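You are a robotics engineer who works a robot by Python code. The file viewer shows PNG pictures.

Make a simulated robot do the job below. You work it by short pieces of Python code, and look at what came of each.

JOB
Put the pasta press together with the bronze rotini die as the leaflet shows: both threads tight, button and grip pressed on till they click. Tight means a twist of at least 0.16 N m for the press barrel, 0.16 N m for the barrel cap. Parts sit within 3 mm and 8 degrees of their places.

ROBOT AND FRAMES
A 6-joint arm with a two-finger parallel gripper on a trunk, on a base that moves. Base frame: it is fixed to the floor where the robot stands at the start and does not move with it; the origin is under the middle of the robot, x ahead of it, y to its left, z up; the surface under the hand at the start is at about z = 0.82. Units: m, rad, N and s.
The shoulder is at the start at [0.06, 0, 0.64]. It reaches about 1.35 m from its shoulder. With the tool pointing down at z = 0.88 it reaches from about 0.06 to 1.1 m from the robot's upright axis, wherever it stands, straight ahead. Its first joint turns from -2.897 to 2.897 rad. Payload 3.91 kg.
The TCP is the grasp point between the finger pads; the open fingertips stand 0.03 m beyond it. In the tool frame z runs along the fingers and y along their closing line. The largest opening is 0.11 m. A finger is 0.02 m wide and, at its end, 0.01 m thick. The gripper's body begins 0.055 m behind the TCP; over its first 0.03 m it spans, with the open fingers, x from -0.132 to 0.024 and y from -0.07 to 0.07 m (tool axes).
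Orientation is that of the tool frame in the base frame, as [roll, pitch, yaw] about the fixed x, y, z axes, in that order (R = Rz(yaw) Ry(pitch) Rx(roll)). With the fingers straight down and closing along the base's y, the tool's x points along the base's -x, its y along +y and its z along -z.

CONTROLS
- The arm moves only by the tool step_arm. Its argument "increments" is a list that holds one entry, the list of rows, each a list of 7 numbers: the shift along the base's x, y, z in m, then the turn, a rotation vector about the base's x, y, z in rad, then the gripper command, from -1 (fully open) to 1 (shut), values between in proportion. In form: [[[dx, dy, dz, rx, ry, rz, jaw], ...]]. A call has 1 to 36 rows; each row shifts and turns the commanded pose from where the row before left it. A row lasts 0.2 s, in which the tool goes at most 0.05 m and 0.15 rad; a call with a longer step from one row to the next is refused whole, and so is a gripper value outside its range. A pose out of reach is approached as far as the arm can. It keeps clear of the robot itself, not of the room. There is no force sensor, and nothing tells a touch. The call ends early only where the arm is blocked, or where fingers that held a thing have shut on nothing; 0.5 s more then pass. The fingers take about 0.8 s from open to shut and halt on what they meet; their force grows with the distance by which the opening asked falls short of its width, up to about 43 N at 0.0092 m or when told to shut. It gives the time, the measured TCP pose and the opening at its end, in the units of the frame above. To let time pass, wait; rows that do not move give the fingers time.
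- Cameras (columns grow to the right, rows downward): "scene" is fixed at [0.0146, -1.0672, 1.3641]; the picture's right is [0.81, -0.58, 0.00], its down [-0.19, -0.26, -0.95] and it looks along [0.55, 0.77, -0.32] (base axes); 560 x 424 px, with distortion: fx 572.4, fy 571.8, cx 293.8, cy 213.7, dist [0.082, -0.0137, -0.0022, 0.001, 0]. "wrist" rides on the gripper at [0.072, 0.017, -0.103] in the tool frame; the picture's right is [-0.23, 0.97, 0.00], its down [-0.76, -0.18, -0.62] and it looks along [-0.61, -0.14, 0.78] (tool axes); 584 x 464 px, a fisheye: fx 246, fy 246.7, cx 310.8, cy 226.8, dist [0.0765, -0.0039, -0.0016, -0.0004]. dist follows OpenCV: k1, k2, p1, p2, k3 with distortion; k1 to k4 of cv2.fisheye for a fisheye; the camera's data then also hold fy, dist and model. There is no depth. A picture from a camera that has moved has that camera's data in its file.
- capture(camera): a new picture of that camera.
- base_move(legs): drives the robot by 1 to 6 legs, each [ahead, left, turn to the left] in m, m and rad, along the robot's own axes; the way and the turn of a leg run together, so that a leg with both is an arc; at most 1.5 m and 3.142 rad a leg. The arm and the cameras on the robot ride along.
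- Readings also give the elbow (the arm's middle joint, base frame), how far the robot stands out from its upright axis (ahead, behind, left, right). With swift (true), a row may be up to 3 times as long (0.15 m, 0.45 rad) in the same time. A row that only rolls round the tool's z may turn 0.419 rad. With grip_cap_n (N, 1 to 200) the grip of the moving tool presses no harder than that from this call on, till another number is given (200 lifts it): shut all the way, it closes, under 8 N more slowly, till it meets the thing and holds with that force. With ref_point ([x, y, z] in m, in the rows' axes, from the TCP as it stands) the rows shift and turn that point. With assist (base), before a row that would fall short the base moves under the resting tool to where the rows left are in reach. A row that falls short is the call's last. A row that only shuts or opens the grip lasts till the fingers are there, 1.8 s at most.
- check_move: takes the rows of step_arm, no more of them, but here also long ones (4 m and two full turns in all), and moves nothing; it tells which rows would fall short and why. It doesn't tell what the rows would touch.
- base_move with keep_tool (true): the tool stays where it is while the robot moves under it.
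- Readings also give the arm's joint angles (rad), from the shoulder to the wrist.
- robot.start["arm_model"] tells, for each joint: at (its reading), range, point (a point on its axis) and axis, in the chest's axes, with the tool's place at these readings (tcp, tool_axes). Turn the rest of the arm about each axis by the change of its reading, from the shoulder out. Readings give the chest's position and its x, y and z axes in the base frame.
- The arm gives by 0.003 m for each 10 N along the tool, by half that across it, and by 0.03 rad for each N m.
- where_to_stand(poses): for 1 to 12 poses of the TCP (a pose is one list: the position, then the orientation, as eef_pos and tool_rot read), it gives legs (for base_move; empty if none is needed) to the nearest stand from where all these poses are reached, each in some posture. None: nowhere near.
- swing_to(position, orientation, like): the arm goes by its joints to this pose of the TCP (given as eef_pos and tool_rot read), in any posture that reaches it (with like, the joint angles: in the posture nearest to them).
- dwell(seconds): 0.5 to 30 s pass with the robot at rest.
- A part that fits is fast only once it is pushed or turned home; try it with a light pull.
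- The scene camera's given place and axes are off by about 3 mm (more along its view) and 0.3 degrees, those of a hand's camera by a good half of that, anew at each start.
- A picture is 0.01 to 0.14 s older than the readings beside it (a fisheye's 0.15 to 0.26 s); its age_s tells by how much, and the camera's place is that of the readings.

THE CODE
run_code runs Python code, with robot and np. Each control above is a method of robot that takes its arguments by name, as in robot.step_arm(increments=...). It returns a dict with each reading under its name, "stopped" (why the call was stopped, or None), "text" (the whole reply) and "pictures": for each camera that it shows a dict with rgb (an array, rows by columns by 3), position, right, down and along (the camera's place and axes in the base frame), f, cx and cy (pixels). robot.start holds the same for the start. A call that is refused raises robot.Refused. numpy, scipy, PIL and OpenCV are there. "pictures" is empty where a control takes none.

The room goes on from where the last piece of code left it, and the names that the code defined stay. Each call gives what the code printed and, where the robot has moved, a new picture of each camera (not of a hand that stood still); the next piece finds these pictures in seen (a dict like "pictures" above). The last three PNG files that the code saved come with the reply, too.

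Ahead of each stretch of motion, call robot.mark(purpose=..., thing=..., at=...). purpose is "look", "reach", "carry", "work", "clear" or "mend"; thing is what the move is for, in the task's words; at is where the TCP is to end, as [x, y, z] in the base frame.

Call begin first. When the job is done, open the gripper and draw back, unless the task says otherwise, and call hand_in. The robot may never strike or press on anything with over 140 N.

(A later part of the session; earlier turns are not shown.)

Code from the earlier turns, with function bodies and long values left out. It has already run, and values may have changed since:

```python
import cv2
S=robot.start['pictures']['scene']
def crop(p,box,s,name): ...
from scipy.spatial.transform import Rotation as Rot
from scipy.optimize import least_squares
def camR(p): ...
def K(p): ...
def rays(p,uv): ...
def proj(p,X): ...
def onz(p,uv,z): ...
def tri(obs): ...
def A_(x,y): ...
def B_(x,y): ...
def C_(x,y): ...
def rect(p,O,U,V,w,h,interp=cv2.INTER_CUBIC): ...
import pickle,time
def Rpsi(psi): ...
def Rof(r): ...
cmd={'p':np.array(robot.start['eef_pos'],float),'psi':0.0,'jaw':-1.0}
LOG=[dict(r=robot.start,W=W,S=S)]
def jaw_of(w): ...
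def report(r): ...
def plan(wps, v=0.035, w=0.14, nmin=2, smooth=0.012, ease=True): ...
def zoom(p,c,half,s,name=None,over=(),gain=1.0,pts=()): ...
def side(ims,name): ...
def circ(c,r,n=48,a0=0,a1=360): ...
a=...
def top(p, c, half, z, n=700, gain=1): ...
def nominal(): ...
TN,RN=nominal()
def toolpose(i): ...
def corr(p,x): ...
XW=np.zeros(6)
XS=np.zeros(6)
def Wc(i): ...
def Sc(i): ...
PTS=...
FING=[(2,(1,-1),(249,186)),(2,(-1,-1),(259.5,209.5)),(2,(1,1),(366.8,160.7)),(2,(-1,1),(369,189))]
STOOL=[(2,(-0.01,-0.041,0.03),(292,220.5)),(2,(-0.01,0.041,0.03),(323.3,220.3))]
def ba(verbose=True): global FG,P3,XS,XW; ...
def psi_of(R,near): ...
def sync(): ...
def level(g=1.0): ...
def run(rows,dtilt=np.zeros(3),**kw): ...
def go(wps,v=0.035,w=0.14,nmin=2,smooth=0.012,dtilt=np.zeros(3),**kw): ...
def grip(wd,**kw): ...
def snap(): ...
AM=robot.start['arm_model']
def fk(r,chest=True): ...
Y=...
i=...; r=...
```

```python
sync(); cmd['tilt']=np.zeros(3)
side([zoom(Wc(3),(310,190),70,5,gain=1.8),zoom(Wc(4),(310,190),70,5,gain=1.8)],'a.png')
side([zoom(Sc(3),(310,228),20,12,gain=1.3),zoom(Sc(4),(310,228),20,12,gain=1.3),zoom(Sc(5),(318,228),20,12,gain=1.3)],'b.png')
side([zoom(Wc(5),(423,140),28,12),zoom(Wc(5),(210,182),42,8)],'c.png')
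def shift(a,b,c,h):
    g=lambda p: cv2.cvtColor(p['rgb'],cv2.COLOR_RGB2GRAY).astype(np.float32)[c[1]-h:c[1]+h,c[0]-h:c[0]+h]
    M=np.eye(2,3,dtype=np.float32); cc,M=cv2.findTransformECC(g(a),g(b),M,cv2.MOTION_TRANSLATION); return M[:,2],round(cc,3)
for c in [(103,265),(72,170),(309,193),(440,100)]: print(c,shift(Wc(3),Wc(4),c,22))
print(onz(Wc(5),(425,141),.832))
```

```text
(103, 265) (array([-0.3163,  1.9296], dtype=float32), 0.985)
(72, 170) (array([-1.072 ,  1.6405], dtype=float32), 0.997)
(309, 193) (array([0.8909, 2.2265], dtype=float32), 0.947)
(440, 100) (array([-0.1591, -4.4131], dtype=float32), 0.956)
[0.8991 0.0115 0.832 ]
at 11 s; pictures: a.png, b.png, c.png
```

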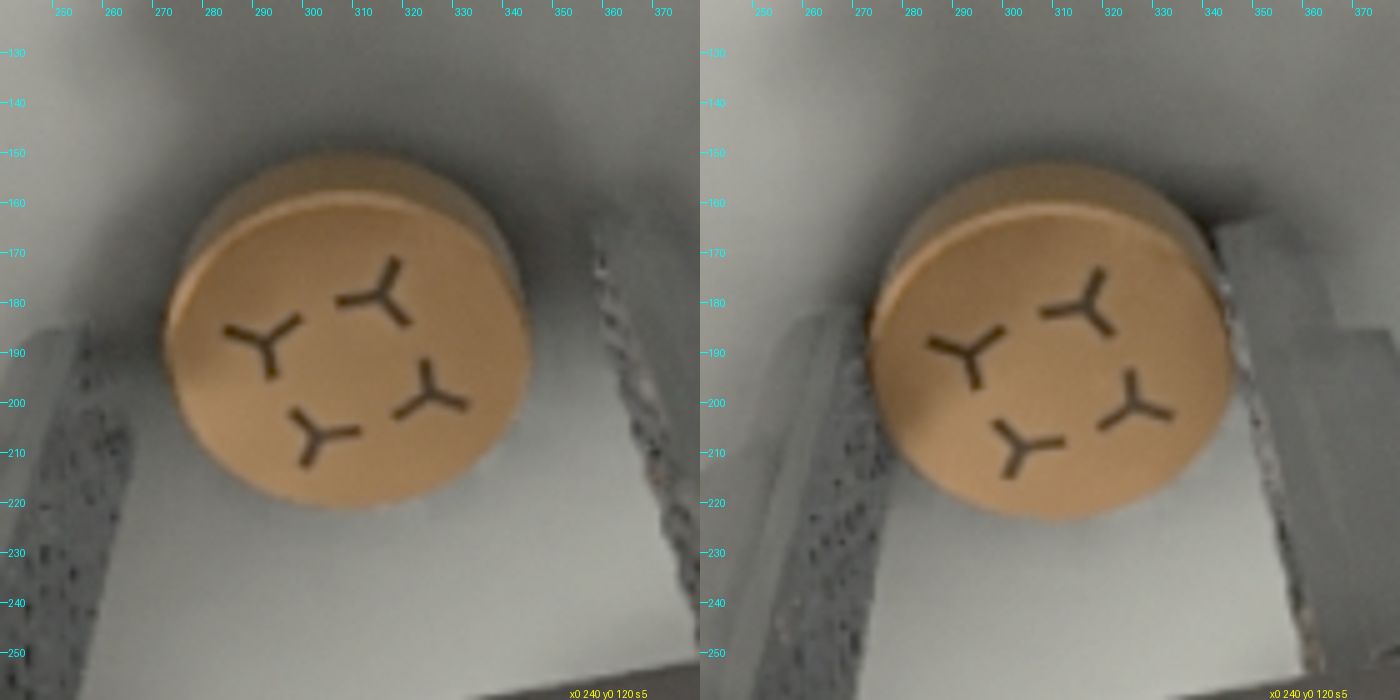

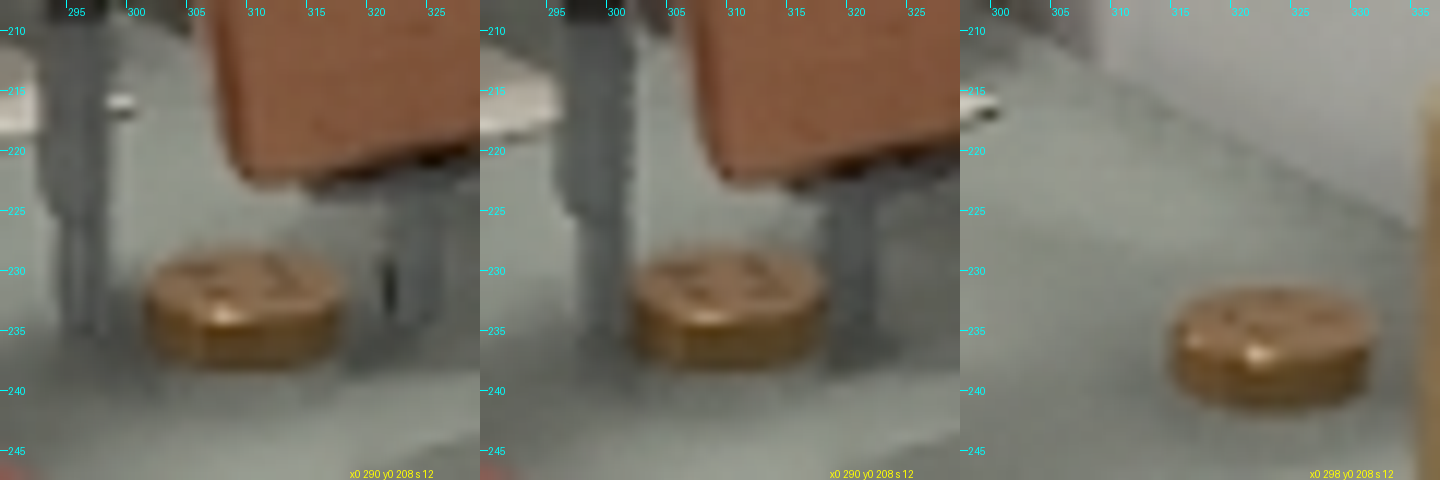

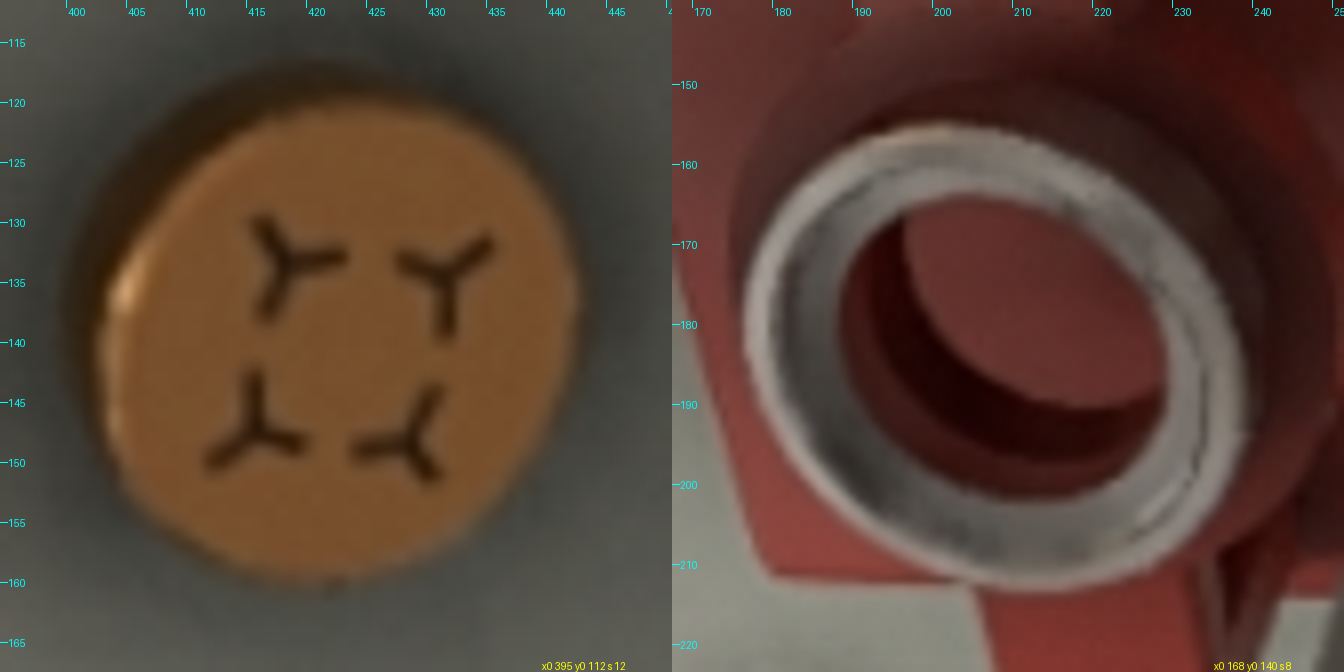

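```python
for c,h in [((50,265),16),((45,290),16),((385,274),14),((208,299),14),((285,380),30),((103,265),22),((72,170),20),((309,193),18),((55,350),20)]:
    try: print(c,shift(Wc(3),Wc(4),c,h))
    except Exception as e: print(c,'fail')
for c,h in [((322,210),14),((318,150),20),((260,135),20),((347,240),20)]: print('scene',c,shift(Sc(3),Sc(4),c,h))
for k in range(1,6): print(k,shift(Wc(0),Wc(k),(385,274),10),shift(Wc(0),Wc(k),(208,299),10))
a=robot.capture(camera='wrist')['pictures']['wrist']
for c in [(210,182),(423,140),(90,130)]: print(c,shift(Wc(5),a,c,30))
print(a['position'],LOG[5]['W']['position'],[l['W']['age_s'] for l in LOG],a['age_s'])
side([zoom(Wc(3),(292,232),(292,232),1),zoom(Wc(4),(292,232),(292,232),1)],'a.png')
```

```text
(50, 265) (array([-0.6465,  0.5343], dtype=float32), 0.998)
(45, 290) (array([-0.4311,  0.3883], dtype=float32), 0.946)
(385, 274) (array([-0.0224,  0.0896], dtype=float32), 0.989)
(208, 299) (array([-0.0555, -0.0064], dtype=float32), 0.996)
(285, 380) (array([0.0004, 0.01  ], dtype=float32), 1.0)
(103, 265) (array([-0.3163,  1.9296], dtype=float32), 0.985)
(72, 170) (array([-1.0786,  1.6157], dtype=float32), 0.997)
(309, 193) (array([0.9596, 2.1962], dtype=float32), 0.952)
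(55, 350) (array([0.5882, 1.2105], dtype=float32), 0.984)
scene (322, 210) (array([-0.2993, -0.1213], dtype=float32), 0.957)
scene (318, 150) (array([-0.2532, -0.0492], dtype=float32), 0.997)
scene (260, 135) (array([-0.0507, -0.0348], dtype=float32), 0.999)
scene (347, 240) (array([-0.0107,  0.0234], dtype=float32), 0.999)
1 (array([-0.437 , -0.4328], dtype=float32), 0.578) (array([-0.7808,  0.5816], dtype=float32), 0.857)
2 (array([-0.2749, -0.1273], dtype=float32), 0.527) (array([-0.5927, -0.406 ], dtype=float32), 0.544)
3 (array([-0.2541, -0.235 ], dtype=float32), 0.495) (array([-0.6239, -0.8443], dtype=float32), 0.546)
4 (array([-0.4357, -0.7656], dtype=float32), 0.528) (array([-0.6005, -0.3523], dtype=float32), 0.542)
Traceback (most recent call last):
  File "code15", line 6, in <module>
    for k in range(1,6): print(k,shift(Wc(0),Wc(k),(385,274),10),shift(Wc(0),Wc(k),(208,299),10))
                                                                 ~~~~~^^^^^^^^^^^^^^^^^^^^^^^^^^
  File "code14", line 8, in shift
    M=np.eye(2,3,dtype=np.float32); cc,M=cv2.findTransformECC(g(a),g(b),M,cv2.MOTION_TRANSLATION); return M[:,2],round(cc,3)
                                         ~~~~~~~~~~~~~~~~~~~~^^^^^^^^^^^^^^^^^^^^^^^^^^^^^^^^^^^^
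cv2.error: OpenCV(4.12.0) /io/opencv/modules/video/src/ecc.cpp:589: error: (-7:Iterations do not converge) The algorithm stopped before its convergence. The correlation is going to be minimized. Images may be uncorrelated or non-overlapped in function 'findTransformECC'
at 11 s; pictures: none, as the robot has not moved
```

```python
a=robot.capture(camera='wrist')['pictures']['wrist']
for c in [(210,182),(423,140),(90,130)]: print(c,shift(Wc(5),a,c,30))
print(a['position'],LOG[5]['W']['position'],[l['W']['age_s'] for l in LOG],a['age_s'])
print(onz(Wc(4),np.array(Y[3])+[.96,2.2],.832).mean(0))
def samp(p,uv,ch=None):
    im=p['rgb'].astype(np.float32)
    sh=uv.shape[:-1]; u=uv.reshape(1,-1,2).astype(np.float32)
    if u.shape[1]>30000: raise ValueError
    return cv2.remap(im,u[...,0],u[...,1],cv2.INTER_CUBIC).reshape(*sh,3)
def edges(p,X,N,rng=2.5,sign=0,minq=6):
    # subpixel edge search at projected model points X along projected normals N
    a=proj(p,X); n=proj(p,X+1e-4*N)-a
    if len(a)>2:
        t=np.gradient(a,axis=0); t/=np.linalg.norm(t,axis=1)[:,None]; m=np.c_[-t[:,1],t[:,0]]; n=m*np.sign((m*n).sum(1))[:,None]
    s=np.arange(-rng-.5,rng+.51,.1); I=samp(p,a[:,None]+n[:,None]*s[None,:,None])
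    G=I[:,10:]-I[:,:-10]; s=s[5:-5]
    g=np.linalg.norm(G,axis=2) if sign==0 else sign*G.sum(2)/1.73
    from scipy.ndimage import gaussian_filter1d
    g=gaussian_filter1d(g,4,axis=1,mode='nearest')
    k=g.argmax(1); ok=(k>1)&(k<len(s)-2)&(g.max(1)>minq)
    return (a+n*s[k][:,None])[ok]
def fitcirc(p,c,rad,a0=0,a1=360,rng=2.5,sign=0,n=72,fixr=False,it=3,minq=6):
    c=np.array(c,float)
    for j in range(it):
        X=circ(c,rad,n,a0,a1); uv=edges(p,X,(X-c)/rad,rng if j==0 else min(rng,1.5),sign,minq)
        Q=onz(p,uv,c[2])[:,:2]
        o=least_squares(lambda x:(np.linalg.norm(Q-x[:2],axis=1)-(rad if fixr else x[2]))*1e3,np.r_[c[:2],rad],loss='cauchy',f_scale=.2)
        c[:2]=o.x[:2]; rad=rad if fixr else o.x[2]
    return c,rad,uv,np.median(abs(o.fun))
for k,c in [(1,(.885,.0508)),(2,(.884,.0514)),(3,(.8823,.0499)),(4,(.8828,.0499)),(5,(.8975,.012))]:
    c,rad,uv,e=fitcirc(Wc(k),(*c,.831),.022); print(k,c,round(rad,5),len(uv),round(e,3))
for k in (0,1,5):
    c,rad,uv,e=fitcirc(Wc(k),(.699,0.0003,.897),.0268,sign=-1,rng=3); print('ring',k,c,round(rad,5),len(uv),round(e,3))
    c,rad,uv,e=fitcirc(Wc(k),(c[0],c[1],.893),.018,sign=1,rng=3); print('  ledge',k,c,round(rad,5),len(uv),round(e,3))
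```

```text
(210, 182) (array([0.2019, 0.3994], dtype=float32), 0.982)
(423, 140) (array([0.3403, 0.6297], dtype=float32), 0.969)
(90, 130) (array([ 0.5634, -0.2188], dtype=float32), 0.994)
[0.7835 0.0897 1.064 ] [0.783  0.0896 1.064 ] [0.197, 0.168, 0.182, 0.184, 0.186, 0.183] 0.167
[0.8822 0.0497 0.832 ]
1 [0.885  0.0507 0.831 ] 0.02242 69 0.142
2 [0.8842 0.0517 0.831 ] 0.02162 72 0.152
3 [0.8826 0.0501 0.831 ] 0.02193 66 0.08
4 [0.8824 0.0499 0.831 ] 0.02224 68 0.094
5 [0.8972 0.0114 0.831 ] 0.02187 72 0.206
ring 0 [0.7008 0.001  0.897 ] 0.02643 55 0.197
  ledge 0 [0.7008 0.0004 0.893 ] 0.01774 72 0.17
ring 1 [ 0.6996 -0.0002  0.897 ] 0.02661 72 0.068
  ledge 1 [ 0.6995 -0.0002  0.893 ] 0.01807 72 0.079
ring 5 [ 0.6985 -0.001   0.897 ] 0.02695 72 0.177
  ledge 5 [ 0.6985 -0.001   0.893 ] 0.01804 71 0.097
at 12 s; pictures: none, as the robot has not moved
```

```python
LOG[5]['W']=a
_snap=snap
def snap(wait=0.45):
    time.sleep(wait); return _snap()
print('leaflet corner',tri([(Wc(3),(76.5,174.5)),(Wc(0),C_(922,418)),(Sc(0),A_(505,832))]))
print('leaflet foot',onz(Sc(0),(301,217),.82),onz(Wc(2),[(180,30),(150,80)],.82))
print('back edge',onz(Wc(3),[(407,20),(440,85),(462,140),(475,200)],.82))
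print('barrel',onz(Sc(0),(347,258.5),.82), onz(Sc(0),(348,216.5),.925))
print('wall foot',onz(Sc(0),[(256,392),(285,422)],0))
side([zoom(Wc(5),(300,200),70,5),zoom(Sc(5),(347,238),35,10)],'a.png')
side([zoom(Sc(0),(270,130),70,5),zoom(Sc(5),(295,160),70,5)],'b.png')
zoom(Sc(0),(270,374),50,8,'c.png',gain=1.5)
```

```text
leaflet corner (array([0.7626, 0.1873, 0.8226]), [array([-0.4,  0.6]), array([0.4, 0.2]), array([0.2, 0.4])])
leaflet foot [0.9512 0.1806 0.82  ] [[0.883  0.1876 0.82  ]
 [0.8398 0.1862 0.82  ]]
back edge [[ 0.9845  0.087   0.82  ]
 [ 0.9801  0.0478  0.82  ]
 [ 0.9758  0.0094  0.82  ]
 [ 0.9658 -0.0417  0.82  ]]
barrel [ 0.8604 -0.1251  0.82  ] [ 0.8622 -0.1211  0.925 ]
wall foot [[ 1.0011  0.5243  0.    ]
 [ 0.9931  0.32   -0.    ]]
at 12 s; pictures: a.png, b.png, c.png
```

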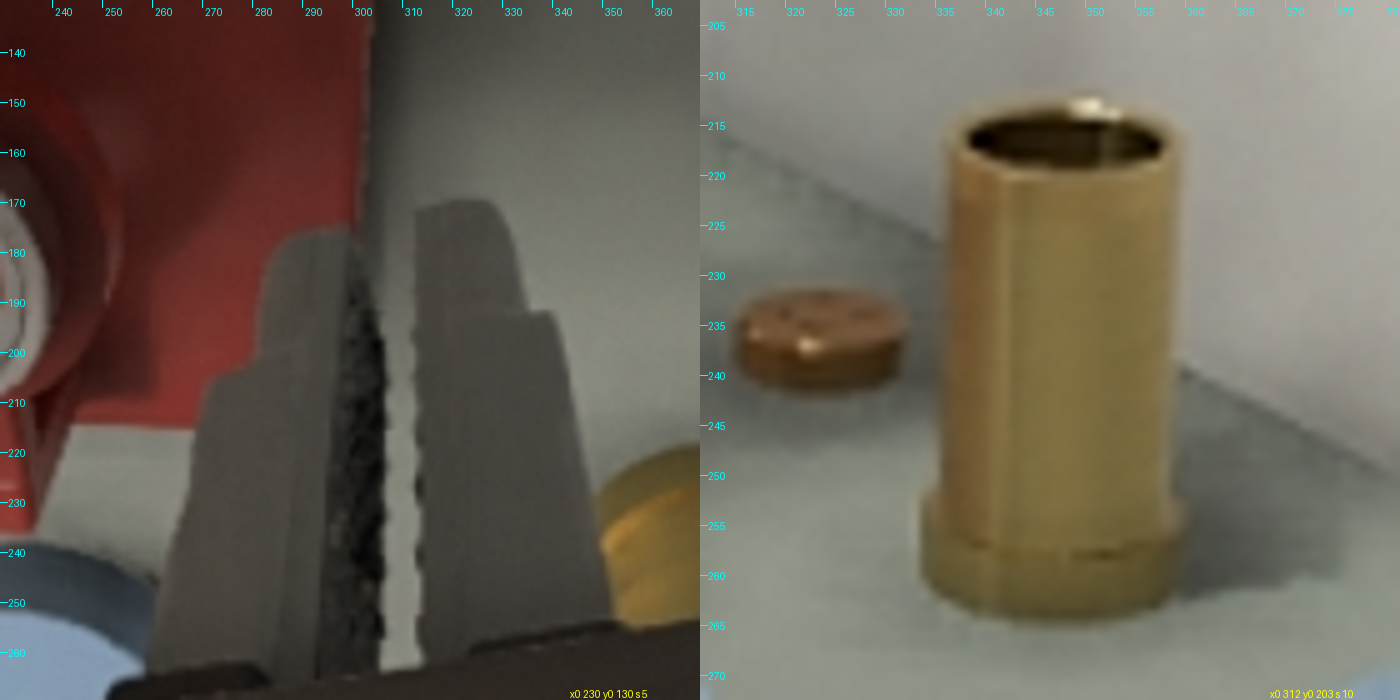

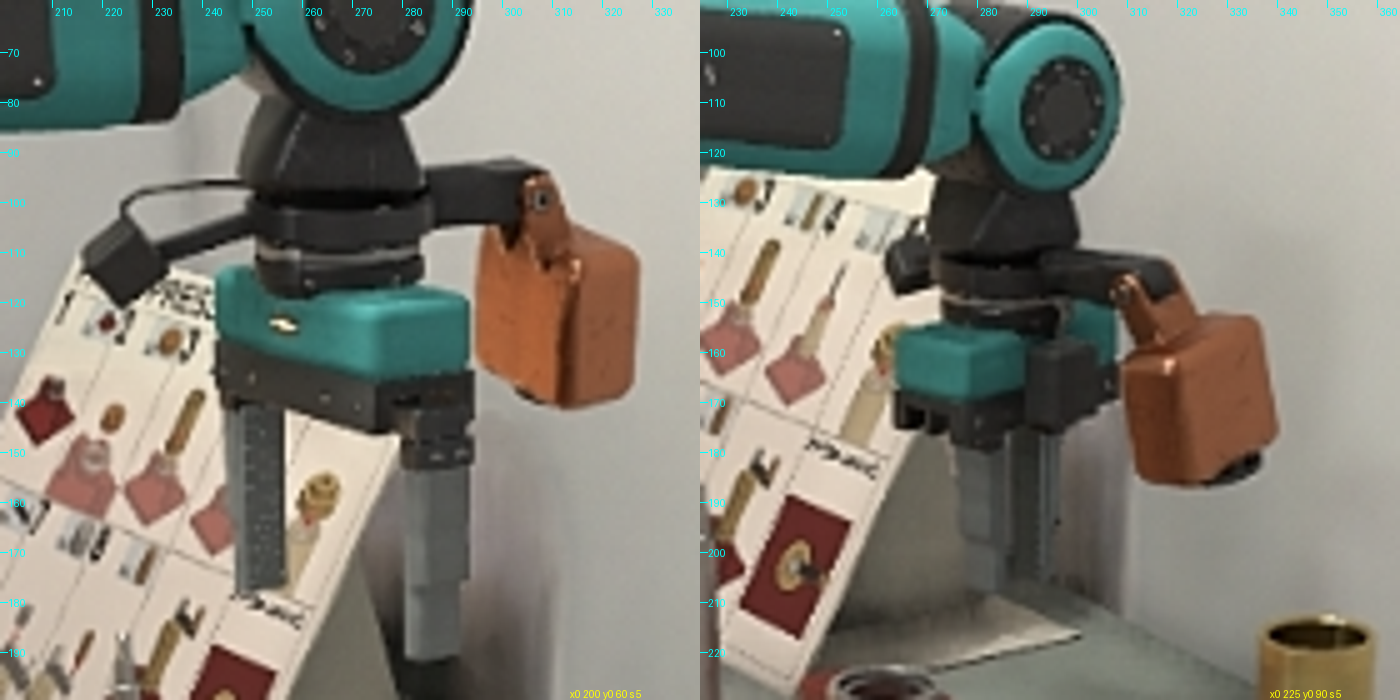

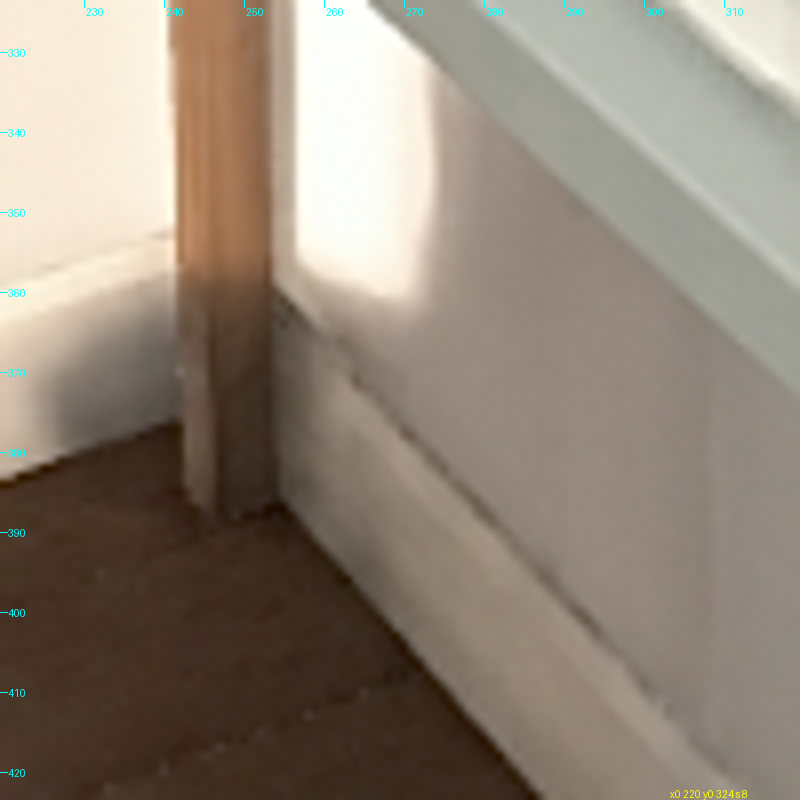

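```python
def boxpts(x,y,z,st=0.008):
    g=[np.linspace(a,b,max(2,int(np.ceil((b-a)/st))+1)) for a,b in (x,y,z)]
    P=np.array(np.meshgrid(*g)).reshape(3,-1).T
    m=np.zeros(len(P),bool)
    for j,(a,b) in enumerate((x,y,z)): m|=np.isclose(P[:,j],a)|np.isclose(P[:,j],b)
    return P[m]
HAND={'body':boxpts((-.024,.024),(-.07,.07),(-.11,-.055)),'orange':boxpts((-.14,-.07),(-.04,.04),(-.15,-.06)),'cam':boxpts((.058,.1),(-.003,.04),(-.14,-.092)),'wrist':boxpts((-.05,.05),(-.05,.05),(-.26,-.15),.015)}
def sd_cyl(P,c,rad,z1): 
    a=np.hypot(P[:,0]-c[0],P[:,1]-c[1])-rad; b=P[:,2]-z1
    return np.minimum(np.maximum(a,b),0)+np.hypot(np.maximum(a,0),np.maximum(b,0))
def sd_leaf(P):
    n=np.array([-np.sin(LEAN),0,np.cos(LEAN)]); a=(P-[.76,.187,.82])@n; b=.18-P[:,1]; c=P[:,2]-LTOP
    Q=np.c_[a,b,c]; return np.minimum(Q.max(1),0)+np.linalg.norm(np.maximum(Q,0),axis=1)
d=rays(Wc(0),C_(1142,1060))[0]; o=Wc(0)['position']; TRc=o+d*(.186-o[1])/d[1]; print('leaflet top corner',TRc)
d=rays(Sc(0),A_(718,343))[0]; o=Sc(0)['position']; e=o+d*(.186-o[1])/d[1]; print(e)
LEAN=np.arctan2(e[2]-.822,e[0]-.7626); LTOP=1.12; print(np.degrees(LEAN), onz(Sc(0),A_(111,617),.822))
OBS={'barrel':((.861,-.124),.031,.927),'rod':((.678,.134),.008,.968),'base':((.699,0),.075,.898),'sample':((.835,-.29),.02,.935),'blue':((.675,-.165),.04,.848),'grip':((.69,.327),.01,.86),'steel':((.657,.25),.023,.833),'cap':((.70,.45),.032,.85)}
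def clear(rows,skip=()):
    a=np.array(rows); P=cmd['p']+np.cumsum(a[:,:3],0); ps=cmd['psi']+np.cumsum(a[:,5]); best={}
    for j in range(len(a)):
        wd=(1-a[j,6])*.055; H=dict(HAND); H['fing']=np.r_[boxpts((-.01,.01),(wd/2,wd/2+.013),(-.055,.03)),boxpts((-.01,.01),(-wd/2-.013,-wd/2),(-.055,.03))]
        for hn,h in H.items():
            Q=P[j]+h@Rpsi(ps[j]).T
            D={'wall':(0.979+0.088*Q[:,1]-Q[:,0]).min(),'leaflet':sd_leaf(Q).min(),'sidewall':(.65-Q[:,1]).min()}
            for n,o in OBS.items():
                if n not in skip: D[n]=sd_cyl(Q,*o).min()
            for n,v in D.items():
                if v<best.get(n,(9,))[0]: best[n]=(round(float(v),3),hn,j)
    print(len(a),'rows; clearances',{n:v for n,v in best.items() if v[0]<.04}); return min(v[0] for v in best.values())
rows=plan([(0.80,0.012,0.96,30,0.05),(0.855,0.011,0.935,90,0.064),(0.8972,0.0114,0.878,130,0.064)],w=0.145,smooth=0.03)
if clear(rows)>0.008:
    robot.mark(purpose='mend',thing='bronze rotini die',at=[0.897,0.0114,0.852])
    r=run(rows,grip_cap_n=200); i=snap()
    side([zoom(Wc(i),(315,180),60,6),zoom(Sc(i),(322,225),25,14,gain=1.3)],'a.png')
    print(fitcirc(Wc(i),(.8972,.0114,.831),.022,rng=5)[:2])
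```

```text
leaflet top corner [0.9096 0.186  1.0836]
[0.879  0.186  1.0344]
61.264701358133024 [0.7656 0.6035 0.822 ]
27 rows; clearances {'wall': (0.01, 'cam', 26), 'leaflet': (0.023, 'orange', 22), 'base': (0.025, 'fing', 17)}
LOG 6 t 17.7 tool [0.8974 0.0125 0.8777] err mm [ 0.2  1.1 -0.3] psi 129.86 (cmd 130.00) zaxis [-0.0082 -0.0004] open 0.0644 q [-0.014, 0.429, 0.0, 1.36, -0.002, 1.356, -2.251] read [0.8957, 0.0111, 0.8774] None
(array([0.8999, 0.0126, 0.831 ]), np.float64(0.021809866332090186))
at 18 s; pictures: scene, wrist, a.png
```

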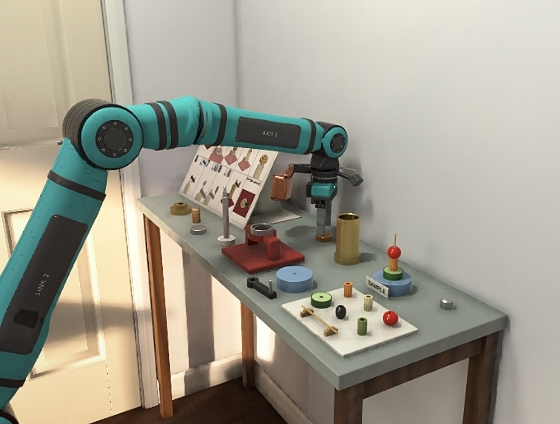

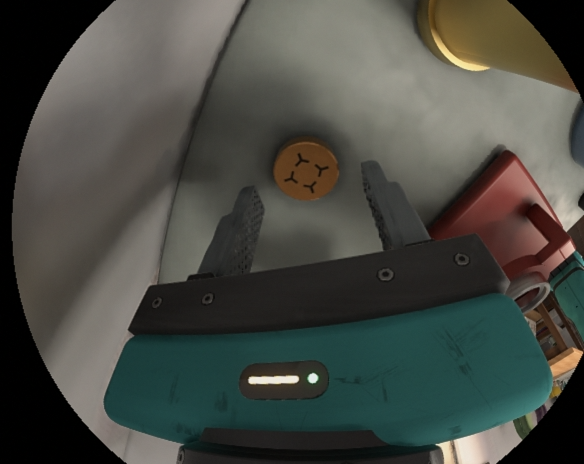

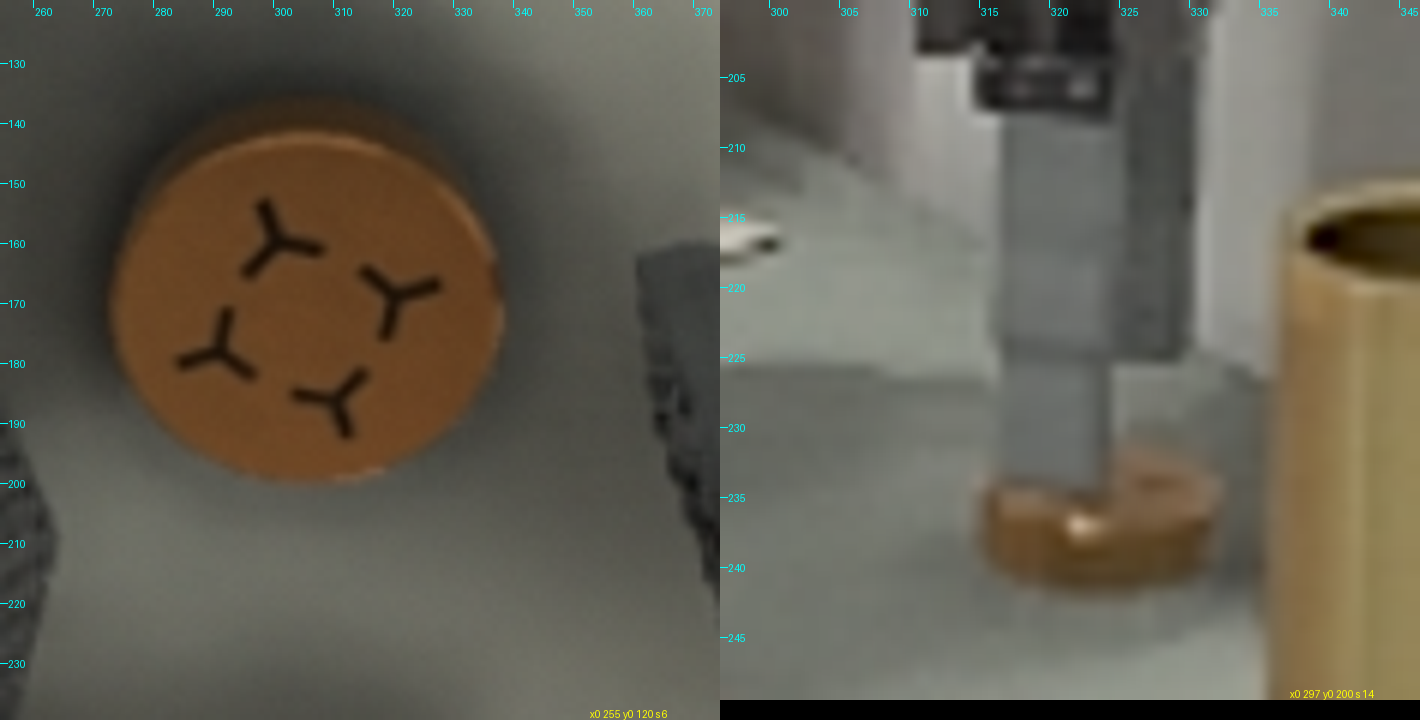

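```python
STALE={1,2}
def ba(verbose=True):
    global XW,XS,P3,FG,TN,RN,DP
    TN,RN=nominal()
    names=list(PTS); ks=sorted({k for n in names for k,_ in PTS[n] if k!='s'})
    X0=[tri([(Sc(0) if k=='s' else Wc(k),uv) for k,uv in PTS[n]])[0] for n in names]; m=15+3*len(names)
    TP={k:toolpose(k) for k in range(len(LOG))}
    def res(x):
        xw,xs,fg=x[:6],x[6:12],x[12:15]; out=[xw[:3]/.0018,xw[3:]/.0035,xs[:3]/np.array([.003,.003,.006]),xs[3:]/.005,(fg-[.0095,.03,0])/[.001,.0005,.0005]]
        s=corr(S,xs); cams={'s':s}
        for j,k in enumerate(ks):
            d=x[m+6*j:m+6*j+6]; cams[k]=corr(LOG[k]['W'],xw+d); out.append(d/np.repeat([.0012,.002] if k in STALE else [.0004,.001],3))
        for j,n in enumerate(names):
            for k,uv in PTS[n]: out.append((proj(cams[k],x[15+3*j:18+3*j])[0]-uv)/(.2 if n[0]=='_' and k!='s' else .45))
        for k,sg,uv in FING:
            t,R=TP[k]; out.append((proj(corr(LOG[k]['W'],xw),t+R@[sg[0]*fg[0],sg[1]*(LOG[k]['r']['opening']/2+fg[2]),fg[1]])[0]-uv)/.6)
        for k,q,uv in STOOL:
            t,R=TP[k]; out.append((proj(s,t+R@q)[0]-uv)/.6)
        return np.concatenate(out)
    o=least_squares(res,np.r_[XW,XS,.0095,.03,0,np.ravel(X0),np.zeros(6*len(ks))],x_scale=1e-3,loss='soft_l1',f_scale=2,max_nfev=25)
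    XW,XS,FG=o.x[:6],o.x[6:12],o.x[12:15]; P3={n:o.x[15+3*j:18+3*j] for j,n in enumerate(names)}; DP={k:o.x[m+6*j:m+6*j+6] for j,k in enumerate(ks)}
    sd=np.sqrt(np.diag(np.linalg.inv(o.jac.T@o.jac)))
    print('XW',XW,sd[:6]);print('XS',XS,'FG',FG,'cost',o.cost,'TN',TN)
    if verbose:
        for j,n in enumerate(names): print(n,P3[n],sd[15+3*j:18+3*j],[(k,(proj(Sc(0) if k=='s' else corr(LOG[k]['W'],XW+DP[k]),P3[n])[0]-uv).round(1).tolist()) for k,uv in PTS[n]])
        print(o.fun[-2*(len(FING)+len(STOOL)):].round(1))
        for k in ks: print(k,(DP[k]*1e3).round(1))
def cobs(k,c,rad,**kw):
    c,rad,uv,e=fitcirc(Wc(k),c,rad,**kw); return (k,proj(Wc(k),c)[0])
del PTS['die'],PTS['ring']
PTS['_die']=[cobs(k,(*c,.831),.022) for k,c in [(1,(.885,.0508)),(2,(.884,.0514)),(3,(.8823,.0499))]]+[('s',(309.7,231.4))]
PTS['_die2']=[cobs(5,(.8975,.0114,.831),.022),cobs(6,(.8999,.0126,.831),.022),('s',(323.3,234.7))]
PTS['_ring']=[cobs(k,(.699,0,.897),.0268,sign=-1,rng=3) for k in (0,1,5)]+[('s',(261.5,226.6))]
PTS['_ledge']=[cobs(k,(.699,0,.893),.018,sign=1,rng=3) for k in (0,1,5)]
PTS['leafc']=[(3,(76.5,174.5)),(0,C_(922,418)),('s',A_(505,832)),(2,(113.5,148))]
del PTS['piston']
PTS['_piston']=[cobs(k,(.6785,.1342,.8315),.021,sign=-1,rng=3) for k in (0,2,3,4,5)]+[('s',A_(401,888))]
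for k in (0,2,3,4,5): print(k,fitcirc(Wc(k),(.6785,.1342,.8315),.021,sign=-1,rng=3)[:2])
FING+=[(6,(1,1),(360.2,162.3))]
STOOL+=[(3,(-.01,-.0355,.03),(296.3,235.5)),(6,(0,.042,.03),(320.3,234.8))]
ba()
side([zoom(Wc(6),(250,198),22,14,gain=1.5),zoom(Wc(6),(372,175),22,14,gain=1.5)],'a.png')
side([zoom(Wc(6),(500,170),40,8),zoom(Wc(6),(530,285),40,8)],'b.png')
side([zoom(Wc(5),(230,150),100,7)],'c.png')
```

```text
0 (array([0.6793, 0.1348, 0.8315]), np.float64(0.02186754135378562))
2 (array([0.6783, 0.1343, 0.8315]), np.float64(0.021905914469801942))
3 (array([0.6727, 0.1339, 0.8315]), np.float64(0.022348534669046283))
4 (array([0.6697, 0.1352, 0.8315]), np.float64(0.022696024432143483))
5 (array([0.677 , 0.1338, 0.8315]), np.float64(0.021948746152420776))
XW [ 0.0006 -0.0011 -0.0012 -0.0072  0.0015  0.0006] [0.0003 0.0005 0.0009 0.0026 0.0015 0.0018]
XS [-0.0004  0.0011 -0.0051 -0.0012  0.0063 -0.0009] FG [0.0096 0.03   0.0006] cost 29.41505884198642 TN [ 0.0724  0.0169 -0.1034]
blue [ 0.6757 -0.1636  0.8473] [0.0007 0.0006 0.0011] [(1, [-0.0, -0.0]), (0, [-0.1, 0.3]), ('s', [-0.3, 0.1])]
hub [ 0.6013 -0.1133  0.8343] [0.0007 0.0007 0.0011] [(1, [-0.0, -0.1]), (0, [-0.1, 0.1]), ('s', [-0.0, -0.1])]
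rodtop [0.6781 0.1342 0.9693] [0.0008 0.0007 0.0009] [(0, [0.3, 0.2]), (2, [0.1, 0.0]), ('s', [-0.1, 0.6])]
steel [0.6573 0.2497 0.8331] [0.0009 0.0011 0.001 ] [(0, [0.1, 0.0]), (2, [0.3, -0.1]), ('s', [-0.3, -0.5])]
pin [ 0.6026 -0.1807  0.8575] [0.0008 0.0007 0.0011] [(0, [0.2, -0.5]), ('s', [0.1, -0.0]), (1, [0.3, 0.4])]
c1 [ 0.6213 -0.0673  0.8334] [0.0007 0.0006 0.0011] [(0, [-0.1, 0.7]), ('s', [-0.6, 0.3]), (1, [-0.2, -0.0])]
c3 [ 0.7684 -0.0779  0.8329] [0.0007 0.0006 0.0012] [(0, [0.5, 0.1]), ('s', [0.4, 0.2]), (1, [-0.2, 0.1])]
_die [0.884  0.0513 0.8333] [0.0004 0.0005 0.0009] [(1, [-0.1, -0.1]), (2, [0.1, -0.0]), (3, [0.0, 0.0]), ('s', [-0.0, -0.7])]
_die2 [0.899  0.0115 0.831 ] [0.0005 0.0004 0.0008] [(5, [0.1, -0.1]), (6, [0.1, -0.0]), ('s', [0.2, -0.0])]
_ring [0.7003 0.0008 0.8997] [0.0004 0.0004 0.0007] [(0, [-0.2, 0.0]), (1, [0.0, -0.1]), (5, [-0.1, 0.0]), ('s', [0.0, -0.2])]
_ledge [0.7003 0.0007 0.8956] [0.0004 0.0004 0.0008] [(0, [0.1, -0.1]), (1, [0.0, 0.1]), (5, [-0.0, -0.0])]
leafc [0.7642 0.1883 0.8228] [0.0008 0.0008 0.0009] [(3, [-0.1, -0.4]), (0, [-0.2, 0.2]), ('s', [0.3, 0.8]), (2, [-0.2, 0.5])]
_piston [0.6791 0.1343 0.8348] [0.0006 0.0006 0.0007] [(0, [-0.0, -0.0]), (2, [-0.1, -0.0]), (3, [-0.1, 0.1]), (4, [0.1, -0.1]), (5, [0.0, 0.1]), ('s', [0.1, -0.2])]
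[ 0.1 -0.4 -0.3  0.9 -1.   0.6  0.6 -0.8 -0.6 -0.1  0.7  0.7  0.3 -0.3  0.9  0.1 -1.2 -0.8]
0 [ 0.   0.3  0.1 -0.8 -0.1  0.6]
1 [ 0.5 -0.5  0.8  0.  -0.1 -2.2]
2 [-0.4  2.  -1.2 -0.6 -0.6 -0.6]
3 [-0.2 -0.1 -0.4 -0.  -0.8  0.2]
4 [ 0.3 -0.3  0.4  0.4  0.8  0.2]
5 [-0.  -0.1 -0.2  0.2  0.3 -0.2]
6 [ 0.6 -0.1 -0.   0.1  0.5  0.1]
at 18 s; pictures: a.png, b.png, c.png
```

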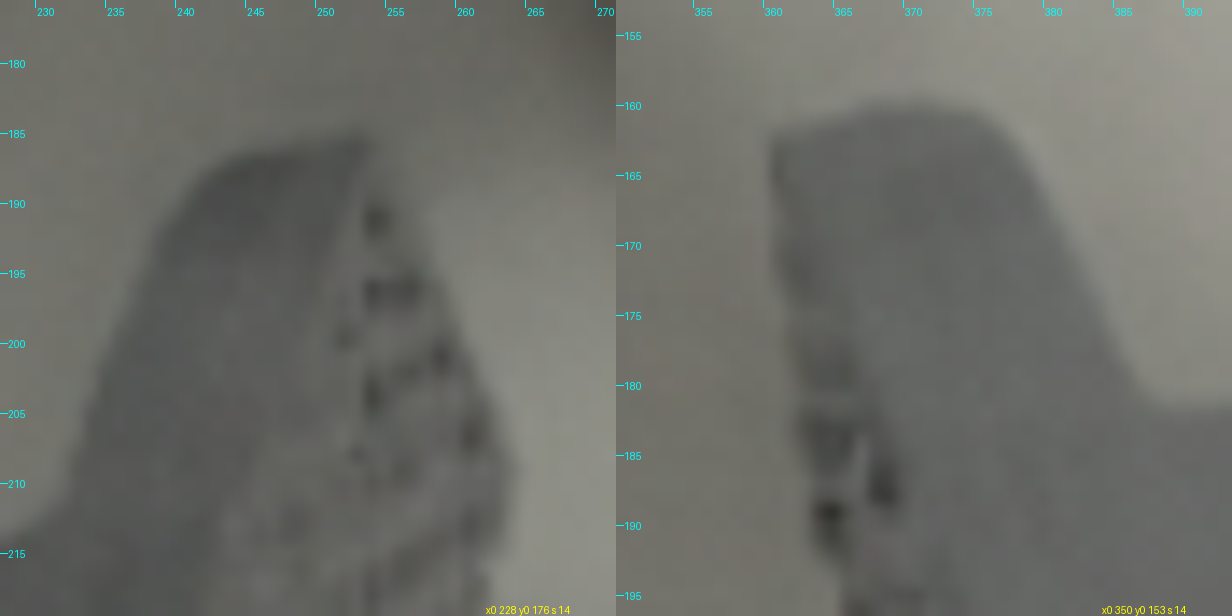

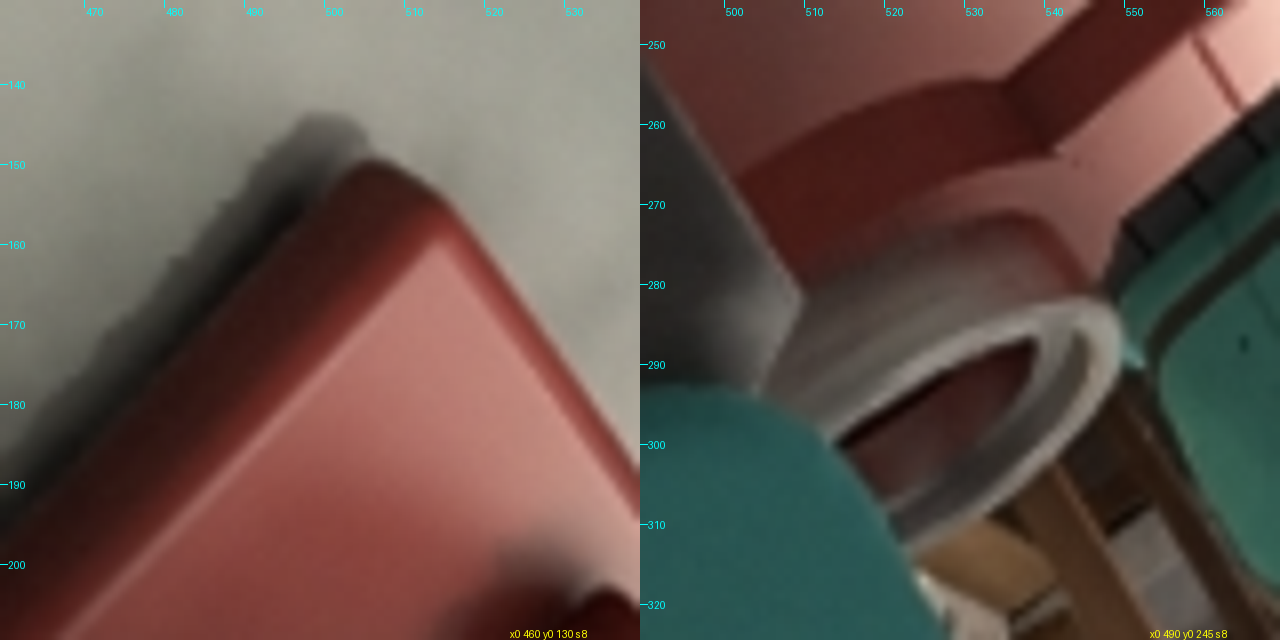

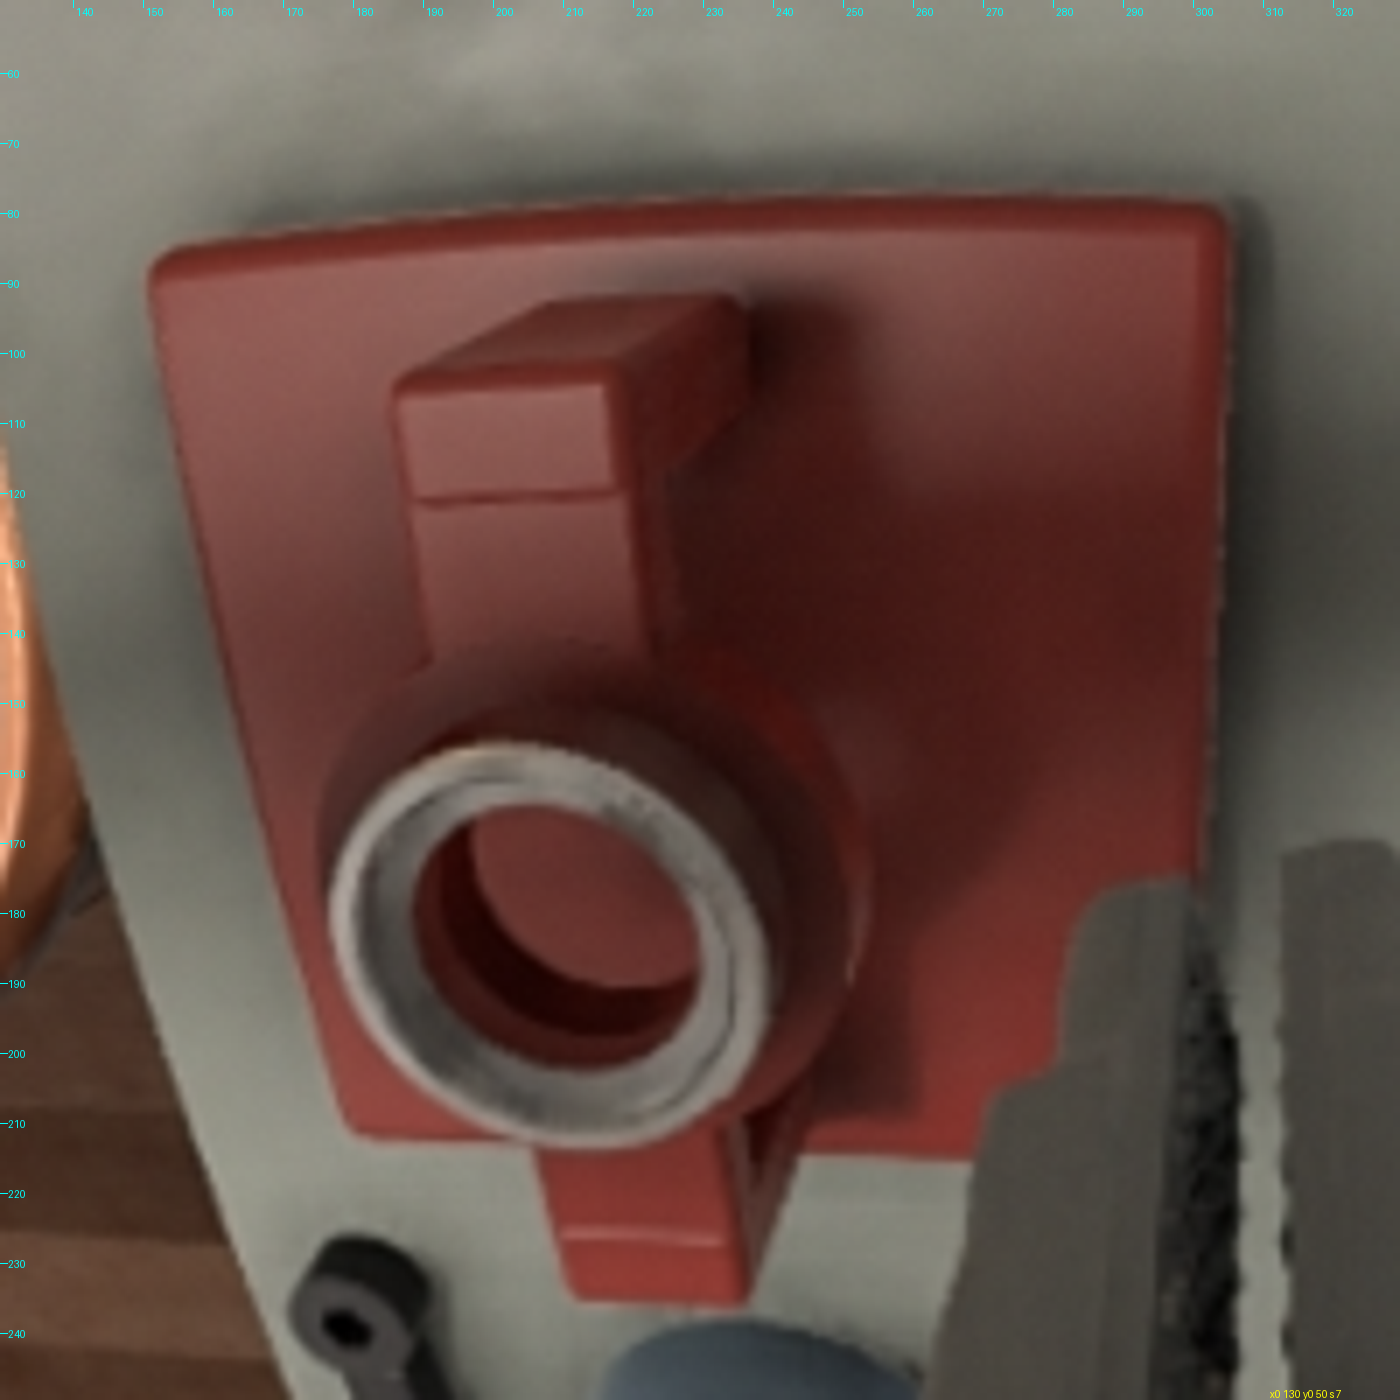

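```python
FING+=[(6,(1,-1),(254,184.8)),(6,(-1,-1),(264.7,208.5))]
sync()
r=go([(0.8993,0.012,0.866,130),(0.8993,0.012,0.8522,130,0.058)],v=0.012,dtilt=level(0.75)); cmd['tilt']=np.zeros(3)
i=snap()
c,rad,uv,e=fitcirc(Wc(i),(.899,.0117,.8315),.022,rng=4); t,R=toolpose(i); print(c,rad,e,R.T@(c-t))
side([zoom(Wc(i),(310,190),60,6,gain=1.6,pts=uv),zoom(Sc(i),(322,228),25,14,gain=1.3)],'a.png')
```

```text
LOG 7 t 18.8 tool [0.8991 0.0109 0.8531] err mm [-0.2 -1.1  0.9] psi 129.84 (cmd 130.00) zaxis [-0.0064 -0.0037] open 0.0593 q [-0.014, 0.44, 0.0, 1.388, -0.003, 1.314, -2.251] read [0.8987, 0.01, 0.8522] None
[0.8974 0.0114 0.8315] 0.021972479370420513 0.13177636385860655 [-0.0014  0.0008  0.0216]
at 19 s; pictures: scene, wrist, a.png
```

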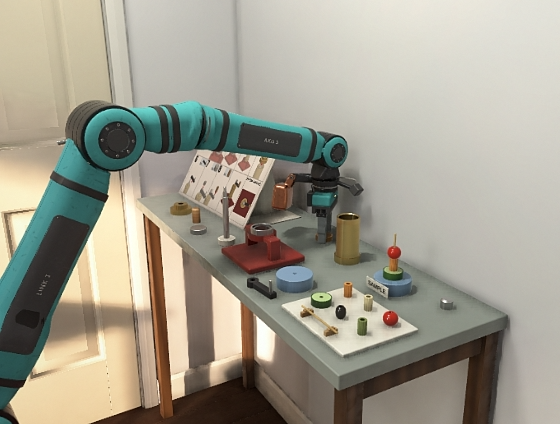

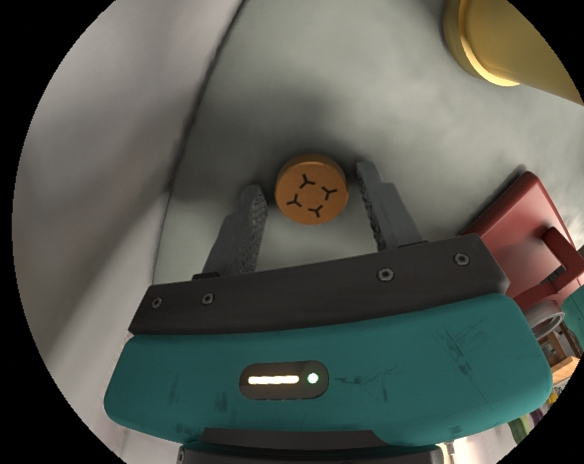

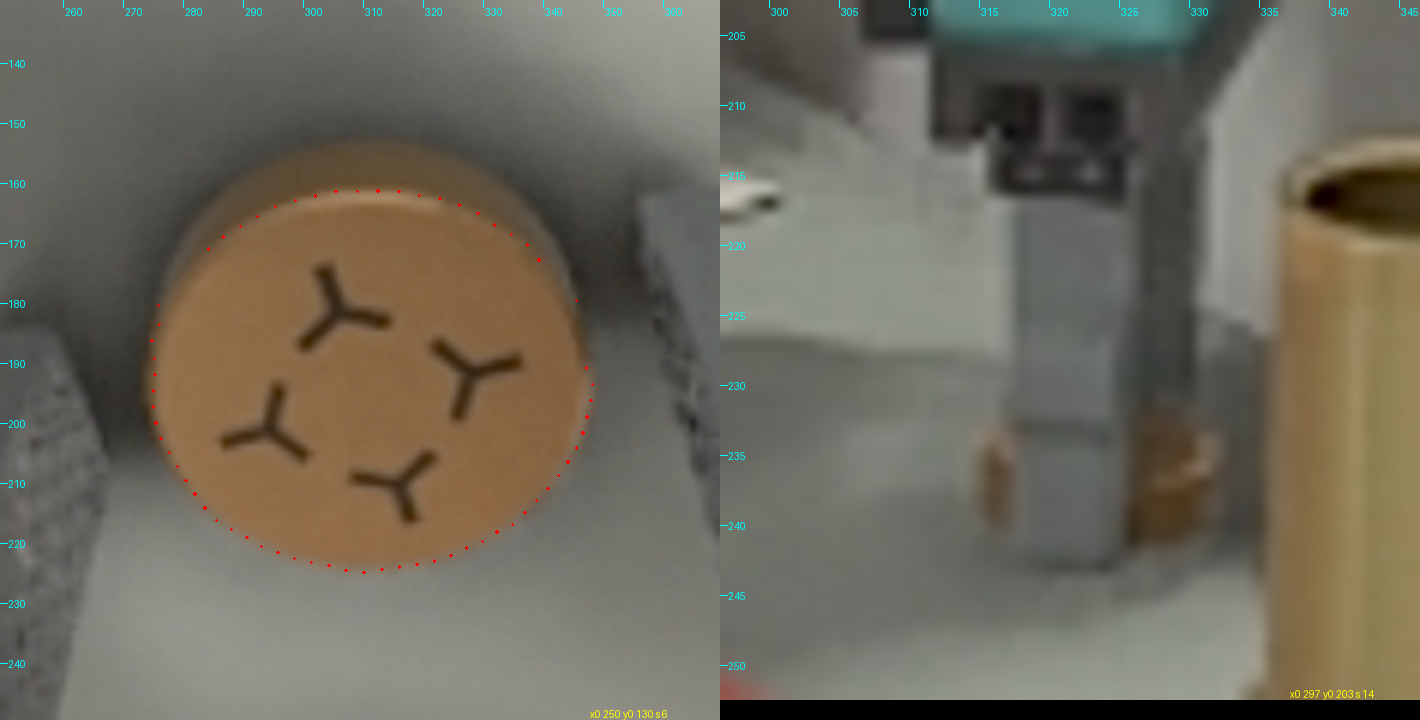

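```python
r=grip(0); i=snap(0.3)
robot.mark(purpose='carry',thing='bronze rotini die',at=[0.700,0.001,0.930])
r=go([(0.8985,0.012,0.868,130)],v=0.007); i=snap(0.3)
print(shift(Wc(7),Wc(8),(311,196),24),shift(Wc(8),Wc(9),(311,196),24))
side([zoom(Wc(i-1),(310,190),60,6,gain=1.6),zoom(Wc(i),(310,190),60,6,gain=1.6)],'a.png')
```

```text
LOG 8 t 19.7 tool [0.8992 0.0107 0.852 ] err mm [-0.1 -1.3 -0.2] psi 129.85 (cmd 130.00) zaxis [-0.0037  0.0022] open 0.0428 q [-0.012, 0.438, 0.0, 1.389, 0.002, 1.311, -2.255] read [0.8989, 0.0097, 0.8523] None
LOG 9 t 21.0 tool [0.8984 0.0112 0.8673] err mm [-0.1 -0.8 -0.7] psi 129.94 (cmd 130.00) zaxis [-0.0046 -0.0009] open 0.0428 q [-0.014, 0.433, 0.0, 1.368, 0.0, 1.339, -2.253] read [0.9001, 0.0118, 0.8684] None
(array([-1.1152,  1.0133], dtype=float32), 0.987) (array([-0.0009,  0.0208], dtype=float32), 0.999)
at 21 s; pictures: scene, wrist, a.png
```

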